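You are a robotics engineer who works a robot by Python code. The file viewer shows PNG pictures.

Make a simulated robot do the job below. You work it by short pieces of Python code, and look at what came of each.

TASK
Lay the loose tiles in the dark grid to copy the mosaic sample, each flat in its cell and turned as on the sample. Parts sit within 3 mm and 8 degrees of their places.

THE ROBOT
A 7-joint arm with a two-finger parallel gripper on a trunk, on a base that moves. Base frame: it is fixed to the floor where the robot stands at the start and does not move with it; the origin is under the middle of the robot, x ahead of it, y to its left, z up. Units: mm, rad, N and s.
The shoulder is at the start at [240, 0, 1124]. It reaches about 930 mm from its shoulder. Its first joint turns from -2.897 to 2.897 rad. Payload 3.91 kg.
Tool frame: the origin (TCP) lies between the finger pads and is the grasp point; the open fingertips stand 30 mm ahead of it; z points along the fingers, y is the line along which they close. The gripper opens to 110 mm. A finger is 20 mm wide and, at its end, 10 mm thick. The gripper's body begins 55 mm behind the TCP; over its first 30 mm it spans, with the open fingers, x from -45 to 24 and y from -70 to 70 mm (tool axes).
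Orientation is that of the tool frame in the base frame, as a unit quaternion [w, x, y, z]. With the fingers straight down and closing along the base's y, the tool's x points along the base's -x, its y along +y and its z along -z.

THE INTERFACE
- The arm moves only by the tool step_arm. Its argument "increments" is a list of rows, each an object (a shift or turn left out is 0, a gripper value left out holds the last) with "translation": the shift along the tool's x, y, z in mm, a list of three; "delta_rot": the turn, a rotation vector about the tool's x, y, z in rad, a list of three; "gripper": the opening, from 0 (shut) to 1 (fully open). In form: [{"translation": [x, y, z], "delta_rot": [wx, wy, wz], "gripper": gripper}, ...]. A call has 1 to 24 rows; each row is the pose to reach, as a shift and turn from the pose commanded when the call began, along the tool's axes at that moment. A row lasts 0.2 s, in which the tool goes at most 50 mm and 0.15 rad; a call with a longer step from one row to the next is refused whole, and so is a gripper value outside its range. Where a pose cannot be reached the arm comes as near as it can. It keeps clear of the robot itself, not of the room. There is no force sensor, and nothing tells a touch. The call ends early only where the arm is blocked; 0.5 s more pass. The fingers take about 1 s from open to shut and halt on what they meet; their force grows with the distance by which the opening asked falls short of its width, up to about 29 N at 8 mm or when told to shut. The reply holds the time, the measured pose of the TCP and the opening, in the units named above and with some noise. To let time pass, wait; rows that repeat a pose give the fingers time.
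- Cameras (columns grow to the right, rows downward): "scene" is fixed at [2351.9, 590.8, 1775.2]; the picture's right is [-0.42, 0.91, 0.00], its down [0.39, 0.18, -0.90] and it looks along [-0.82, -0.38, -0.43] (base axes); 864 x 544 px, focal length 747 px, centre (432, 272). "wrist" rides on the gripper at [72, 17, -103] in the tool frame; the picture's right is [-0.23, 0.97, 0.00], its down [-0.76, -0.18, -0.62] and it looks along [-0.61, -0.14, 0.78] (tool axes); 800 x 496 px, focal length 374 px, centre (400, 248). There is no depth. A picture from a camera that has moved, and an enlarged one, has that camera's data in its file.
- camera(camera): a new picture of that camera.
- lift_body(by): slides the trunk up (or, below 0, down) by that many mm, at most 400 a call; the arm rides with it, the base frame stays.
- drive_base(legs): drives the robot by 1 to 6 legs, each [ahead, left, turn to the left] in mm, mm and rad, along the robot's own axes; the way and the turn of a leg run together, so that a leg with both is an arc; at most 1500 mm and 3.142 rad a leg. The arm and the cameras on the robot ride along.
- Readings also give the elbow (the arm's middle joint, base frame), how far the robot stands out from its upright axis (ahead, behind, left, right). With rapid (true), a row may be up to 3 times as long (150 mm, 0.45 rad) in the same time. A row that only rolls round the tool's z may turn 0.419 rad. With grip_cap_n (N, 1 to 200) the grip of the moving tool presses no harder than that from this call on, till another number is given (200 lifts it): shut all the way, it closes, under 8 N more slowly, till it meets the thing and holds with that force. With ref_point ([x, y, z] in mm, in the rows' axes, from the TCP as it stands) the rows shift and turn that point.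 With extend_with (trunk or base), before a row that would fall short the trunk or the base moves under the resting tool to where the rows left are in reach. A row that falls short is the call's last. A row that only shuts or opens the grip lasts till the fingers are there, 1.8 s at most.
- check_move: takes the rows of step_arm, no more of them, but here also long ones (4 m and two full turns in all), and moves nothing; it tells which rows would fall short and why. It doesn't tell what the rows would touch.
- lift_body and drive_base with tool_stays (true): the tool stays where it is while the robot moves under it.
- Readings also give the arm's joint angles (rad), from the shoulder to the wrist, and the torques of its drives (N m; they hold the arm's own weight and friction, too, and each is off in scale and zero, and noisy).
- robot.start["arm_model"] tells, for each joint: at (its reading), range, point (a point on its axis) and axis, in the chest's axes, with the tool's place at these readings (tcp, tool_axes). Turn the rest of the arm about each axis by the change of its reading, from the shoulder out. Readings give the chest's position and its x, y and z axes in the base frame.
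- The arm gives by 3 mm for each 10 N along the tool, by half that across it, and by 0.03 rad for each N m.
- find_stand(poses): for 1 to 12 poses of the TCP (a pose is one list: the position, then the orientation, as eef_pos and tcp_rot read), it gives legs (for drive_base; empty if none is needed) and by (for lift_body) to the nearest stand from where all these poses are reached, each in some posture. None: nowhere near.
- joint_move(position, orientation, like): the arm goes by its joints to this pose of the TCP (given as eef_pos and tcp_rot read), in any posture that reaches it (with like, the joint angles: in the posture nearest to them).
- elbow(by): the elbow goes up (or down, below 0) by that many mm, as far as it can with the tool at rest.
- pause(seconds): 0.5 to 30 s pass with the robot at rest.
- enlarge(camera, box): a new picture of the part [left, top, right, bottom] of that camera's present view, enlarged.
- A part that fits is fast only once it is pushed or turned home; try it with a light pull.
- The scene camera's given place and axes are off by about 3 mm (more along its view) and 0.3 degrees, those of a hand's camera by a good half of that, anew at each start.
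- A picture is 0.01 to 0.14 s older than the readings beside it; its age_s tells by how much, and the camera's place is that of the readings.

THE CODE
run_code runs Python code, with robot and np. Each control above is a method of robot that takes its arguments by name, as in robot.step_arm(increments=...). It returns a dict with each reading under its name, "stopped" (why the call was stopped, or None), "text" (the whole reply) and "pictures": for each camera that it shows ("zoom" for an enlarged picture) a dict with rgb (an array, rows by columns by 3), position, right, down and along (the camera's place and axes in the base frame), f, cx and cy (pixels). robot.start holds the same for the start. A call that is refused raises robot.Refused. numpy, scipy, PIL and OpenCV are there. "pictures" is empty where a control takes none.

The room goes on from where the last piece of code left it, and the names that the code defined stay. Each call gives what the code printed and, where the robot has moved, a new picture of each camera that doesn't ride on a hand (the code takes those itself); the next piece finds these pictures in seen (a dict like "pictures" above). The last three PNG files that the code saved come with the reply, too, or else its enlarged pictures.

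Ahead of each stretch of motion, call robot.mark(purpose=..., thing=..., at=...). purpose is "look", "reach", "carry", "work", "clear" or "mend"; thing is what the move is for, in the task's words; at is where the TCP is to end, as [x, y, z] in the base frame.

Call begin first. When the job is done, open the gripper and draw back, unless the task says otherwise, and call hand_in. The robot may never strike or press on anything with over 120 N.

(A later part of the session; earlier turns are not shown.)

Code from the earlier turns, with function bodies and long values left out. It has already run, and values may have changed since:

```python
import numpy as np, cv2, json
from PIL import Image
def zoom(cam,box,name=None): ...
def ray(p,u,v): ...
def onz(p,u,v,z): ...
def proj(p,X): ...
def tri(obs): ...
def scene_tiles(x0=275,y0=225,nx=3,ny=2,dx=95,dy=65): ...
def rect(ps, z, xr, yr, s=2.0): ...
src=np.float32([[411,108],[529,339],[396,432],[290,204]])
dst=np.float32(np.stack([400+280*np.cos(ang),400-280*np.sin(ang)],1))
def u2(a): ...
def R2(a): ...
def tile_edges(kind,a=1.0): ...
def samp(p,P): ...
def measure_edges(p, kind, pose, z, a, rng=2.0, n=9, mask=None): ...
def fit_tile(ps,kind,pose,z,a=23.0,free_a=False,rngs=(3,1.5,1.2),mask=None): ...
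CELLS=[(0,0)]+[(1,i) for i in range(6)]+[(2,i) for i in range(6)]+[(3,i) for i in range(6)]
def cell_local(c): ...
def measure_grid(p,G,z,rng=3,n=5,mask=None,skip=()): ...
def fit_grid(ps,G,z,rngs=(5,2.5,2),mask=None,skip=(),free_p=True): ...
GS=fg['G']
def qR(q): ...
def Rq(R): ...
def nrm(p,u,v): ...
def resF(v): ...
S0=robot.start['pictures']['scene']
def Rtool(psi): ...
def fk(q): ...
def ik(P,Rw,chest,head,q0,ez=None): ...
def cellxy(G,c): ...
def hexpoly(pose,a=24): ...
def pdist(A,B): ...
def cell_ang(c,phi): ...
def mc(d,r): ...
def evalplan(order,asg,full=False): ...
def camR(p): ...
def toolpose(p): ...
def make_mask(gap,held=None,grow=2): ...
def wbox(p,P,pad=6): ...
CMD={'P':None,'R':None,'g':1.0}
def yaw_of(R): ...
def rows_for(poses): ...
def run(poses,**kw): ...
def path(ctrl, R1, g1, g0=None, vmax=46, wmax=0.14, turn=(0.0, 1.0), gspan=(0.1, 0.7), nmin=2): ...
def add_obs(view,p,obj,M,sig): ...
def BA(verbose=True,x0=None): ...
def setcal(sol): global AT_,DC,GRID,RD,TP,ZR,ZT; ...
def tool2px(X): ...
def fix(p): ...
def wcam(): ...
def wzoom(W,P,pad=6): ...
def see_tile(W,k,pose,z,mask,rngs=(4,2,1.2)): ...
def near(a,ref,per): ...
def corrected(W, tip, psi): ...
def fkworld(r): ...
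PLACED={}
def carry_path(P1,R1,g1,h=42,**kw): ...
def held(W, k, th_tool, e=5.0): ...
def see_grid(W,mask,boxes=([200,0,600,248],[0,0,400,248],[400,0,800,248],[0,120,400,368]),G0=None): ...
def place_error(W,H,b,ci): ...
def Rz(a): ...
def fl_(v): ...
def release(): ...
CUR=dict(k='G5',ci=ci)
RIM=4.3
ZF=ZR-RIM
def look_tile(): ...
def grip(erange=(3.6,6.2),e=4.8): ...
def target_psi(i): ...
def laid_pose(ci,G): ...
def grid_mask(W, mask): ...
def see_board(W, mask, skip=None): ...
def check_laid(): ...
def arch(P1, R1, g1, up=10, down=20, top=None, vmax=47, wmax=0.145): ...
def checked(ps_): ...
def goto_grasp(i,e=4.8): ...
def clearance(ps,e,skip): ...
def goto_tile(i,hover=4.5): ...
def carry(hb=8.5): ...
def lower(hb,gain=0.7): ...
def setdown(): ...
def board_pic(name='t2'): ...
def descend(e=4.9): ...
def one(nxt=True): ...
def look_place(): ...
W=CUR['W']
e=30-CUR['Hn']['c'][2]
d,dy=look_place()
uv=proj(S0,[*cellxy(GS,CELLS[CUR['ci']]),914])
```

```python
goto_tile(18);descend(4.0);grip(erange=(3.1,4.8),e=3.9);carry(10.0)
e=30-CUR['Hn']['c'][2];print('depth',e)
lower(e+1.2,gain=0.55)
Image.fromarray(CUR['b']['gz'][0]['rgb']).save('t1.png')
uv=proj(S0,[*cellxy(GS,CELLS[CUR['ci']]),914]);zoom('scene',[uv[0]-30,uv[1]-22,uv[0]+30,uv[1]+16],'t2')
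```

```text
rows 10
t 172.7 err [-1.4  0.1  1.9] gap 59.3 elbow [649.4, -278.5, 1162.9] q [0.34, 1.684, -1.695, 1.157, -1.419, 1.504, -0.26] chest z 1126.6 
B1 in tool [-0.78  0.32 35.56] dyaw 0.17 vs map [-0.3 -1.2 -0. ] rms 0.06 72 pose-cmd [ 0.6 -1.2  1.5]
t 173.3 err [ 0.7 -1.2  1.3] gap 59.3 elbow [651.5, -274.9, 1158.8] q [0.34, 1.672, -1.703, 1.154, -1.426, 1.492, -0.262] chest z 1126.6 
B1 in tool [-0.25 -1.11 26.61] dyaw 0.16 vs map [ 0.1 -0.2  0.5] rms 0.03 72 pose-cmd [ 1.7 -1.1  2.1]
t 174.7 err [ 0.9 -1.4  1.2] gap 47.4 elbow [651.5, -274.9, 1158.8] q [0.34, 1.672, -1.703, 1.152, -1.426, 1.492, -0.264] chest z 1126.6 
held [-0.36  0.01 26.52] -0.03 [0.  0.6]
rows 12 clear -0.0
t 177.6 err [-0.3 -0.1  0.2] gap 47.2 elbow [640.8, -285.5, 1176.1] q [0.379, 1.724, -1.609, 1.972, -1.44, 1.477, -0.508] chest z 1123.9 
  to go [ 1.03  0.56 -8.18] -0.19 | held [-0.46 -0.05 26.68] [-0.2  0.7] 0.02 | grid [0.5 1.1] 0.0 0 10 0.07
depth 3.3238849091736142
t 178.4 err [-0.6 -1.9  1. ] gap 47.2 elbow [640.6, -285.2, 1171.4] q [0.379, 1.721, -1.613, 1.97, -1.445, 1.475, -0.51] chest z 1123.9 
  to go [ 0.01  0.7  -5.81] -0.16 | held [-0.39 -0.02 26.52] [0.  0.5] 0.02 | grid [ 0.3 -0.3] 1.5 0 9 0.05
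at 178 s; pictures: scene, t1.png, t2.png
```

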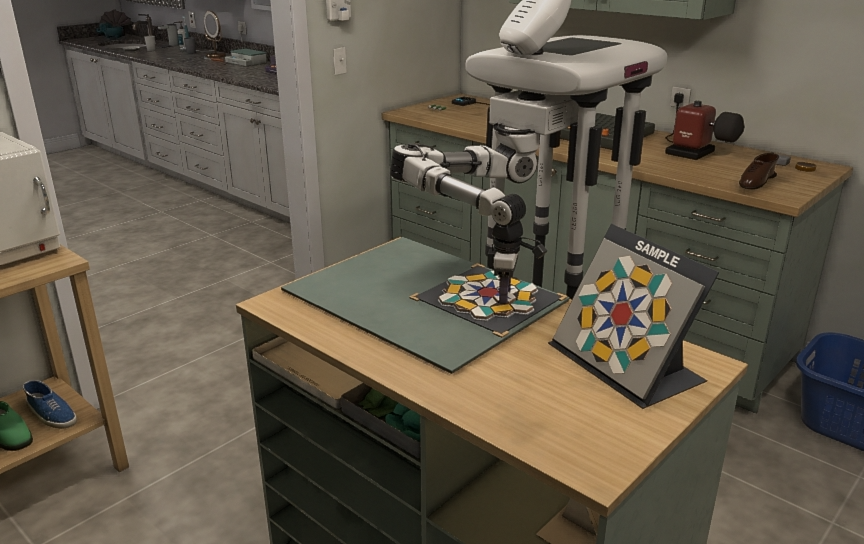

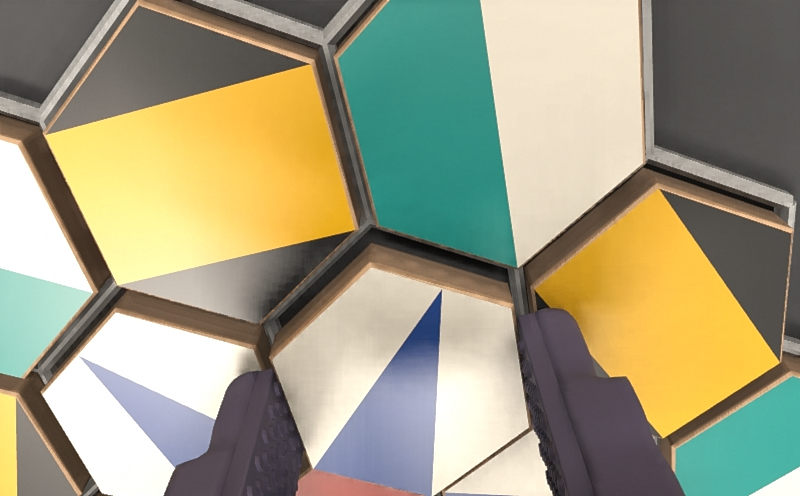

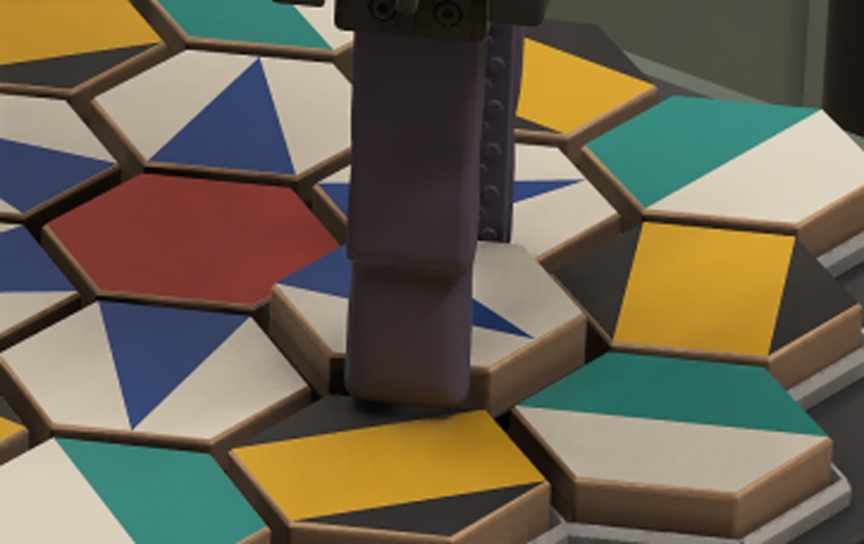

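```python
run([(CMD['P']+CUR['d']*[0.55,0.55,0]+[0,0,-1.3],CMD['R'],0.0)]);d,dy=look_place()
assert np.linalg.norm(d[:2])<1.1
release();check_laid()
uv=proj(S0,[*cellxy(GS,CELLS[CUR['ci']]),914]);zoom('scene',[uv[0]-30,uv[1]-22,uv[0]+30,uv[1]+16],'t2')
```

```text
t 179.0 err [ 0.7 -3.   1.4] gap 47.2 elbow [640.6, -285.2, 1171.4] q [0.379, 1.719, -1.616, 1.97, -1.449, 1.471, -0.51] chest z 1123.9 
  to go [-0.11  0.67 -4.09] -0.14 | held [-0.35 -0.01 26.42] [-0.   0.4] 0.01 | grid [-0.3  0.7] 0.8 0 9 0.06
t 179.7 err [ 0.7 -3.   1.4] gap 59.3 elbow [640.6, -285.2, 1171.4] q [0.379, 1.719, -1.616, 1.97, -1.449, 1.471, -0.51] chest z 1123.9 
LAID B1 (1, 1) [ 0.03 -0.64 -0.02] 0.03 rms 0.02 72
at 180 s; pictures: scene, t1.png, t2.png
```

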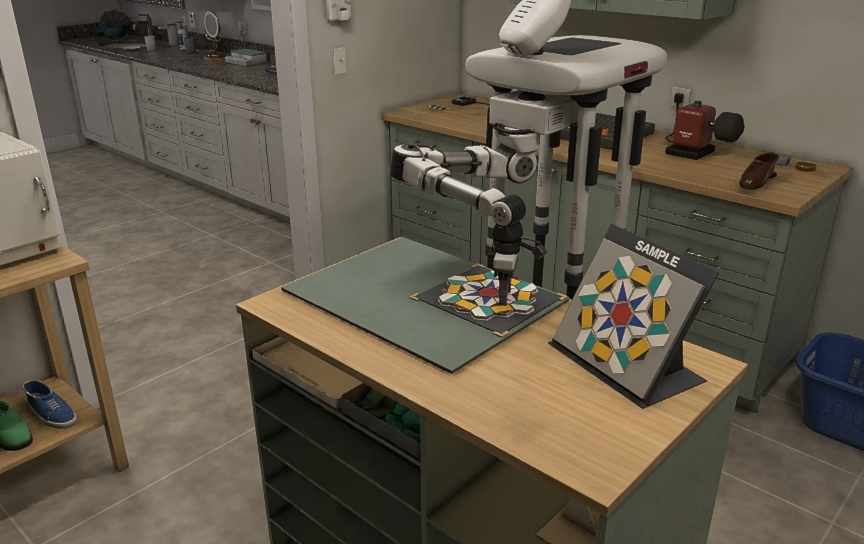

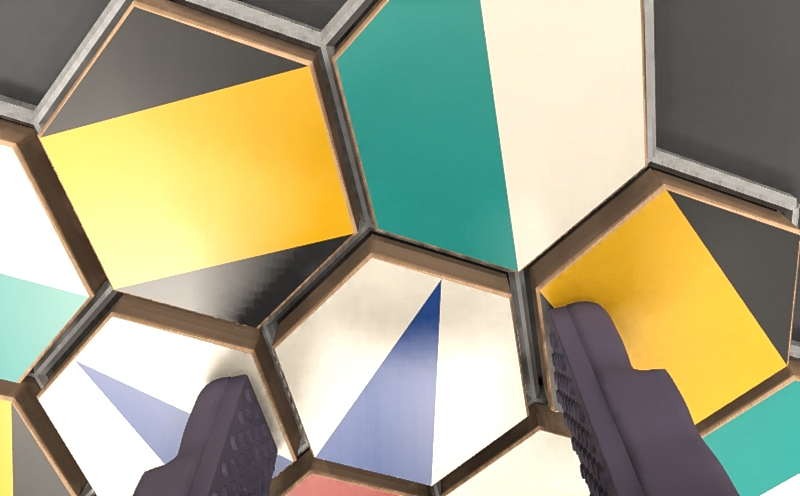

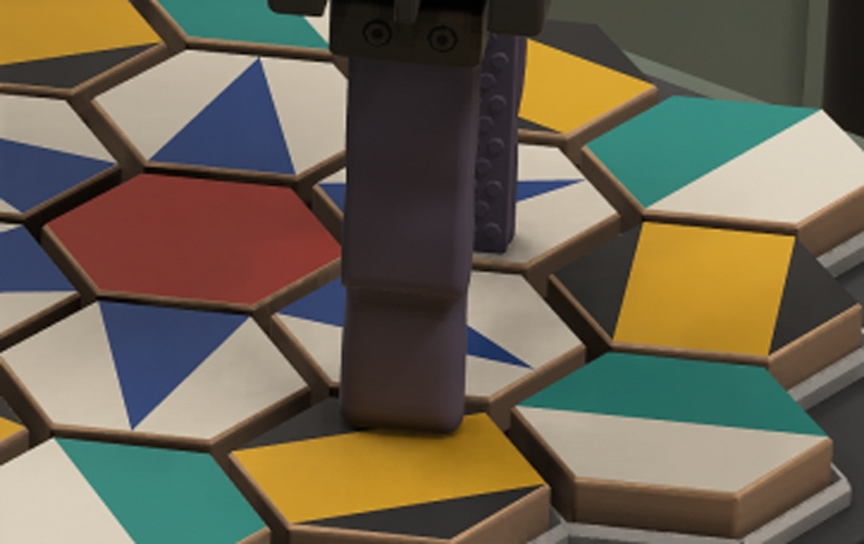

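```python
Pn=np.array([748,45,1130.]);ps_=checked(path([CMD['P']+[0,0,90],Pn],CMD['R'],1.0,gspan=(0.25,0.9)))
robot.mark(purpose='clear',thing='finished mosaic',at=fl_(Pn));run(ps_)
W=wcam();mk_=make_mask(110);CUR['ci']=0
res_t=[]
for c,k in PLACED.items():
    f=see_tile(W,k,laid_pose(c,GRID),ZF+12,mk_,rngs=(3,1.5,1.2))
    p=f['p'];f2=fit_tile([p],k[0],f['pose'],ZF+12,AT_,False,rngs=(1.2,),mask=mk_);res_t.append((c,k,f2))
D=np.array([f['pose']-laid_pose(c,GRID) for c,k,f in res_t]);print('common shift',D.mean(0).round(2))
# the same from the scene camera, against the empty grid measured at the start with that camera
zs=904+(12-RIM)
for (c,k,f),d in zip(res_t,D):
    lp=laid_pose(c,GS);uv=proj(S0,np.r_[lp[:2],zs]);p=zoom('scene',[uv[0]-36,uv[1]-22.67,uv[0]+36,uv[1]+22.67])
    fs=fit_tile([p],k[0],lp,zs,AT_,False,rngs=(2.5,1.5,1.2))
    print(k,CELLS[c],'wrist',(d[:2]-D[:,:2].mean(0)).round(1),np.degrees(d[2]).round(1),round(f['rms'],2),'| scene',(fs['pose']-lp)[:2].round(1),np.degrees((fs['pose']-lp)[2]).round(1),round(fs['rms'],2))
hp=np.array([cellxy(GRID,c) for c in CELLS]);pz=wzoom(W,np.c_[np.r_[hp+35,hp-35],np.full(38,ZF+12)])
Image.fromarray(pz['rgb']).save('w.png')
pb=board_pic('t2')
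src=np.float32([proj(pb,np.r_[cellxy(GS,(3,i)),zs]) for i in (3,1,0,4)])
Hb=cv2.getPerspectiveTransform(src,dst)
Image.fromarray(np.hstack([cv2.warpPerspective(pb['rgb'],Hb,(800,800)),np.array(Image.open('samp.png'))])).resize((1200,600)).save('cmp.png')
```

```text
t 181.4 err [-0.1 -3.3  3.8] gap 110.1 elbow [611.5, -285.7, 1267.6] q [0.438, 1.953, -1.255, 1.902, -1.105, 1.717, -0.531] chest z 1123.9 
time_s: 181.4
eef_pos: [747.9, 41.7, 1133.8]
tcp_rot: [0.001, 0.625, 0.781, 0.003]
finger_gap: 110.1
joint angles: [0.438, 1.953, -1.255, 1.902, -1.105, 1.717, -0.531]
joint torques: [-0.69, 17.24, 9.18, -1.74, 0.16, 0.15, -0.18]
elbow: [611.5, -285.7, 1267.6]
joints allow a turn about the tool's z of: [3.491, -2.443]
trunk travel left (down, up): [-639.0, 43.0]
robot x, y, heading: [113.9, -15.3, -0.293]
stands out: [654.0, 340.0, 341.0, 340.0]
chest position: [246.5, -59.1, 1123.9]
chest axes: [[0.9551, -0.2962, 0.0], [0.2962, 0.9551, 0.0], [0.0, 0.0, 1.0]]
Traceback (most recent call last):
  File "code45", line 3, in <module>
    robot.mark(purpose='clear',thing='finished mosaic',at=fl_(Pn));run(ps_)
                                                                   ~~~^^^^^
  File "code17", line 19, in run
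    if r['stopped'] or np.linalg.norm(e)>5: print(r['text']);raise RuntimeError('move fell short')
                                                             ^^^^^^^^^^^^^^^^^^^^^^^^^^^^^^^^^^^^^
RuntimeError: move fell short
at 181 s; pictures: scene
```

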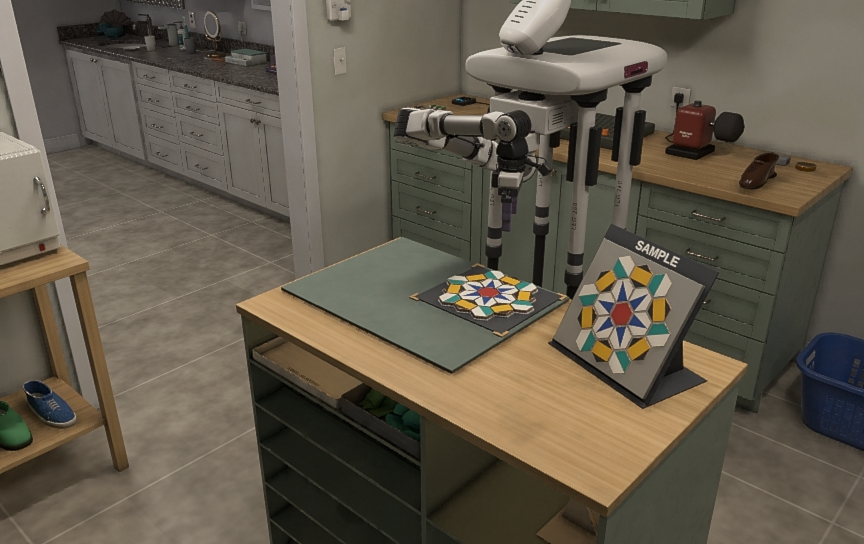

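```python
W=wcam();mk_=make_mask(110);CUR['ci']=0
res_t=[]
for c,k in PLACED.items():
    t_=laid_pose(c,GRID);p=wzoom(W,np.c_[hexpoly(t_,30),np.full(6,ZF+12)])
    res_t.append((c,k,fit_tile([p],k[0],t_,ZF+12,AT_,False,rngs=(3,1.5,1.2),mask=mk_)))
D=np.array([f['pose']-laid_pose(c,GRID) for c,k,f in res_t]);print('common shift',D.mean(0).round(2))
zs=904+(12-RIM)
for (c,k,f),d in zip(res_t,D):
    lp=laid_pose(c,GS);uv=proj(S0,np.r_[lp[:2],zs]);p=zoom('scene',[uv[0]-36,uv[1]-22.67,uv[0]+36,uv[1]+22.67])
    fs=fit_tile([p],k[0],lp,zs,AT_,False,rngs=(2.5,1.5,1.2))
    print(k,CELLS[c],'wrist',(d[:2]-D[:,:2].mean(0)).round(1),np.degrees(d[2]).round(1),round(f['rms'],2),'| scene',(fs['pose']-lp)[:2].round(1),np.degrees((fs['pose']-lp)[2]).round(1),round(fs['rms'],2))
hp=np.array([cellxy(GRID,c) for c in CELLS]);pz=wzoom(W,np.c_[np.r_[hp+35,hp-35],np.full(38,ZF+12)])
Image.fromarray(pz['rgb']).save('w.png')
pb=board_pic('t2')
src=np.float32([proj(pb,np.r_[cellxy(GS,(3,i)),zs]) for i in (3,1,0,4)])
Hb=cv2.getPerspectiveTransform(src,dst)
Image.fromarray(np.hstack([cv2.warpPerspective(pb['rgb'],Hb,(800,800)),np.array(Image.open('samp.png'))])).resize((1200,600)).save('cmp.png')
```

```text
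common shift [-0.54  0.14 -0.  ]
G5 (3, 0) wrist [-0.2  0.1] -0.5 0.13 | scene [0.5 0.4] -0.6 0.14
G4 (3, 2) wrist [0.9 0.2] -0.2 0.19 | scene [0.8 0.3] 0.0 0.14
Y5 (2, 2) wrist [-0.4  0.6] -0.3 0.29 | scene [-0.3  0.8] -0.2 0.14
B3 (1, 2) wrist [0.5 0. ] -0.2 0.1 | scene [0.9 0. ] -0.2 0.17
B6 (1, 0) wrist [-0.2 -0.1] -0.5 0.17 | scene [0.3 0. ] -0.5 0.16
G2 (3, 1) wrist [ 0.  -0.5] 0.5 0.17 | scene [ 0.4 -0.1] 0.0 0.11
G1 (3, 4) wrist [-0.9  0.1] 0.1 0.22 | scene [-0.1  0.5] 0.4 0.11
B5 (1, 3) wrist [0.4 0.5] -0.2 0.13 | scene [0.7 0.6] -0.2 0.09
Y1 (2, 0) wrist [ 0.9 -0.2] -0.2 0.21 | scene [ 1.5 -0.1] -0.1 0.26
Y2 (2, 5) wrist [-0.5 -0.6] -0.2 0.18 | scene [ 0.3 -0.1] -0.2 0.15
B2 (1, 5) wrist [-0.7  0.2] -0.2 0.17 | scene [0.1 0.6] -0.0 0.15
G6 (3, 5) wrist [-0.8 -0.6] -0.5 0.08 | scene [ 0.2 -0. ] -0.1 0.1
Y3 (2, 1) wrist [0.7 0.5] -0.2 0.23 | scene [1.  0.4] -0.2 0.19
R (0, 0) wrist [ 0.5 -0.2] -0.4 0.34 | scene [0.9 0.2] -0.1 0.07
Y4 (2, 4) wrist [-1.   0.3] -0.2 0.33 | scene [-0.2  0.8] -0.1 0.26
G3 (3, 3) wrist [0.1 0.1] -0.2 0.18 | scene [0.5 0.2] -0.1 0.11
Y6 (2, 3) wrist [0.4 0.3] -0.2 0.22 | scene [1.  0.5] 0.1 0.37
B4 (1, 4) wrist [-0.  -0.3] -0.2 0.13 | scene [ 0.5 -0.1] -0.2 0.13
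B1 (1, 1) wrist [ 0.4 -0.4] -0.2 0.19 | scene [ 0.9 -0.3] -0.2 0.17
at 181 s; pictures: w.png, t2.png, cmp.png
```

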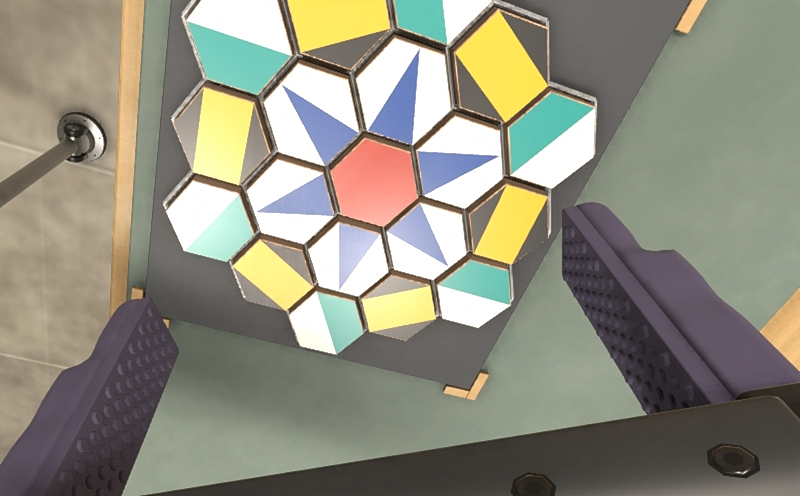

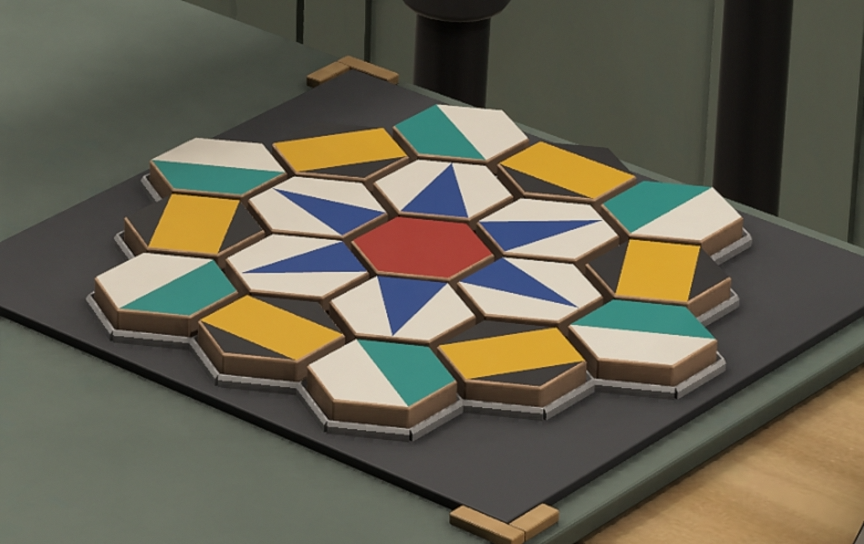

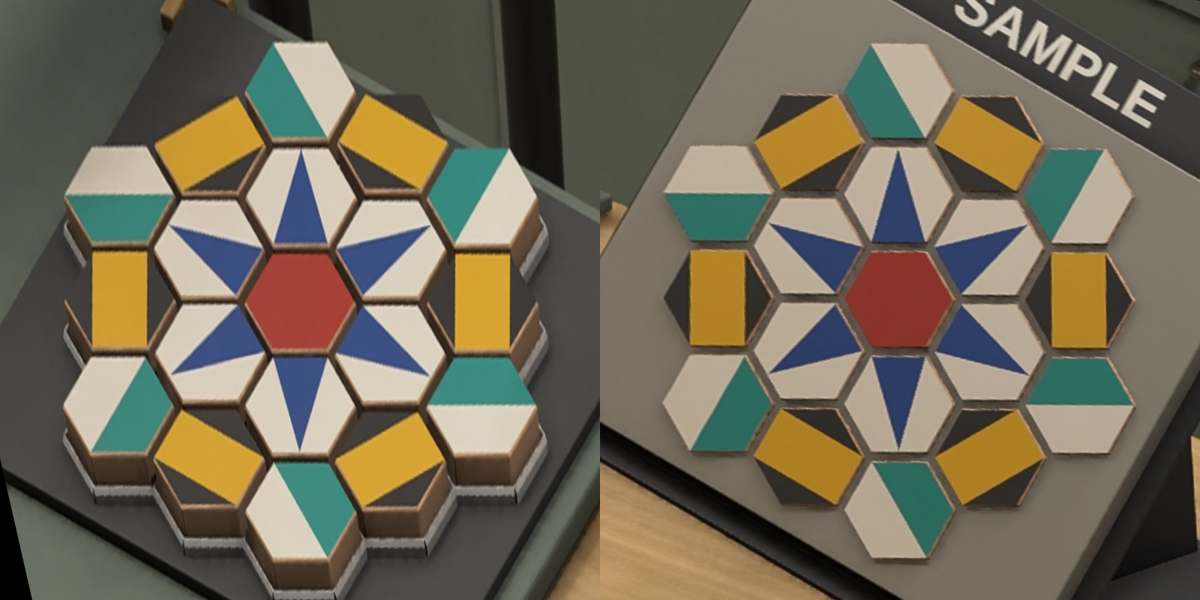

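Request:
hand_in()

```text
Handed in.
```

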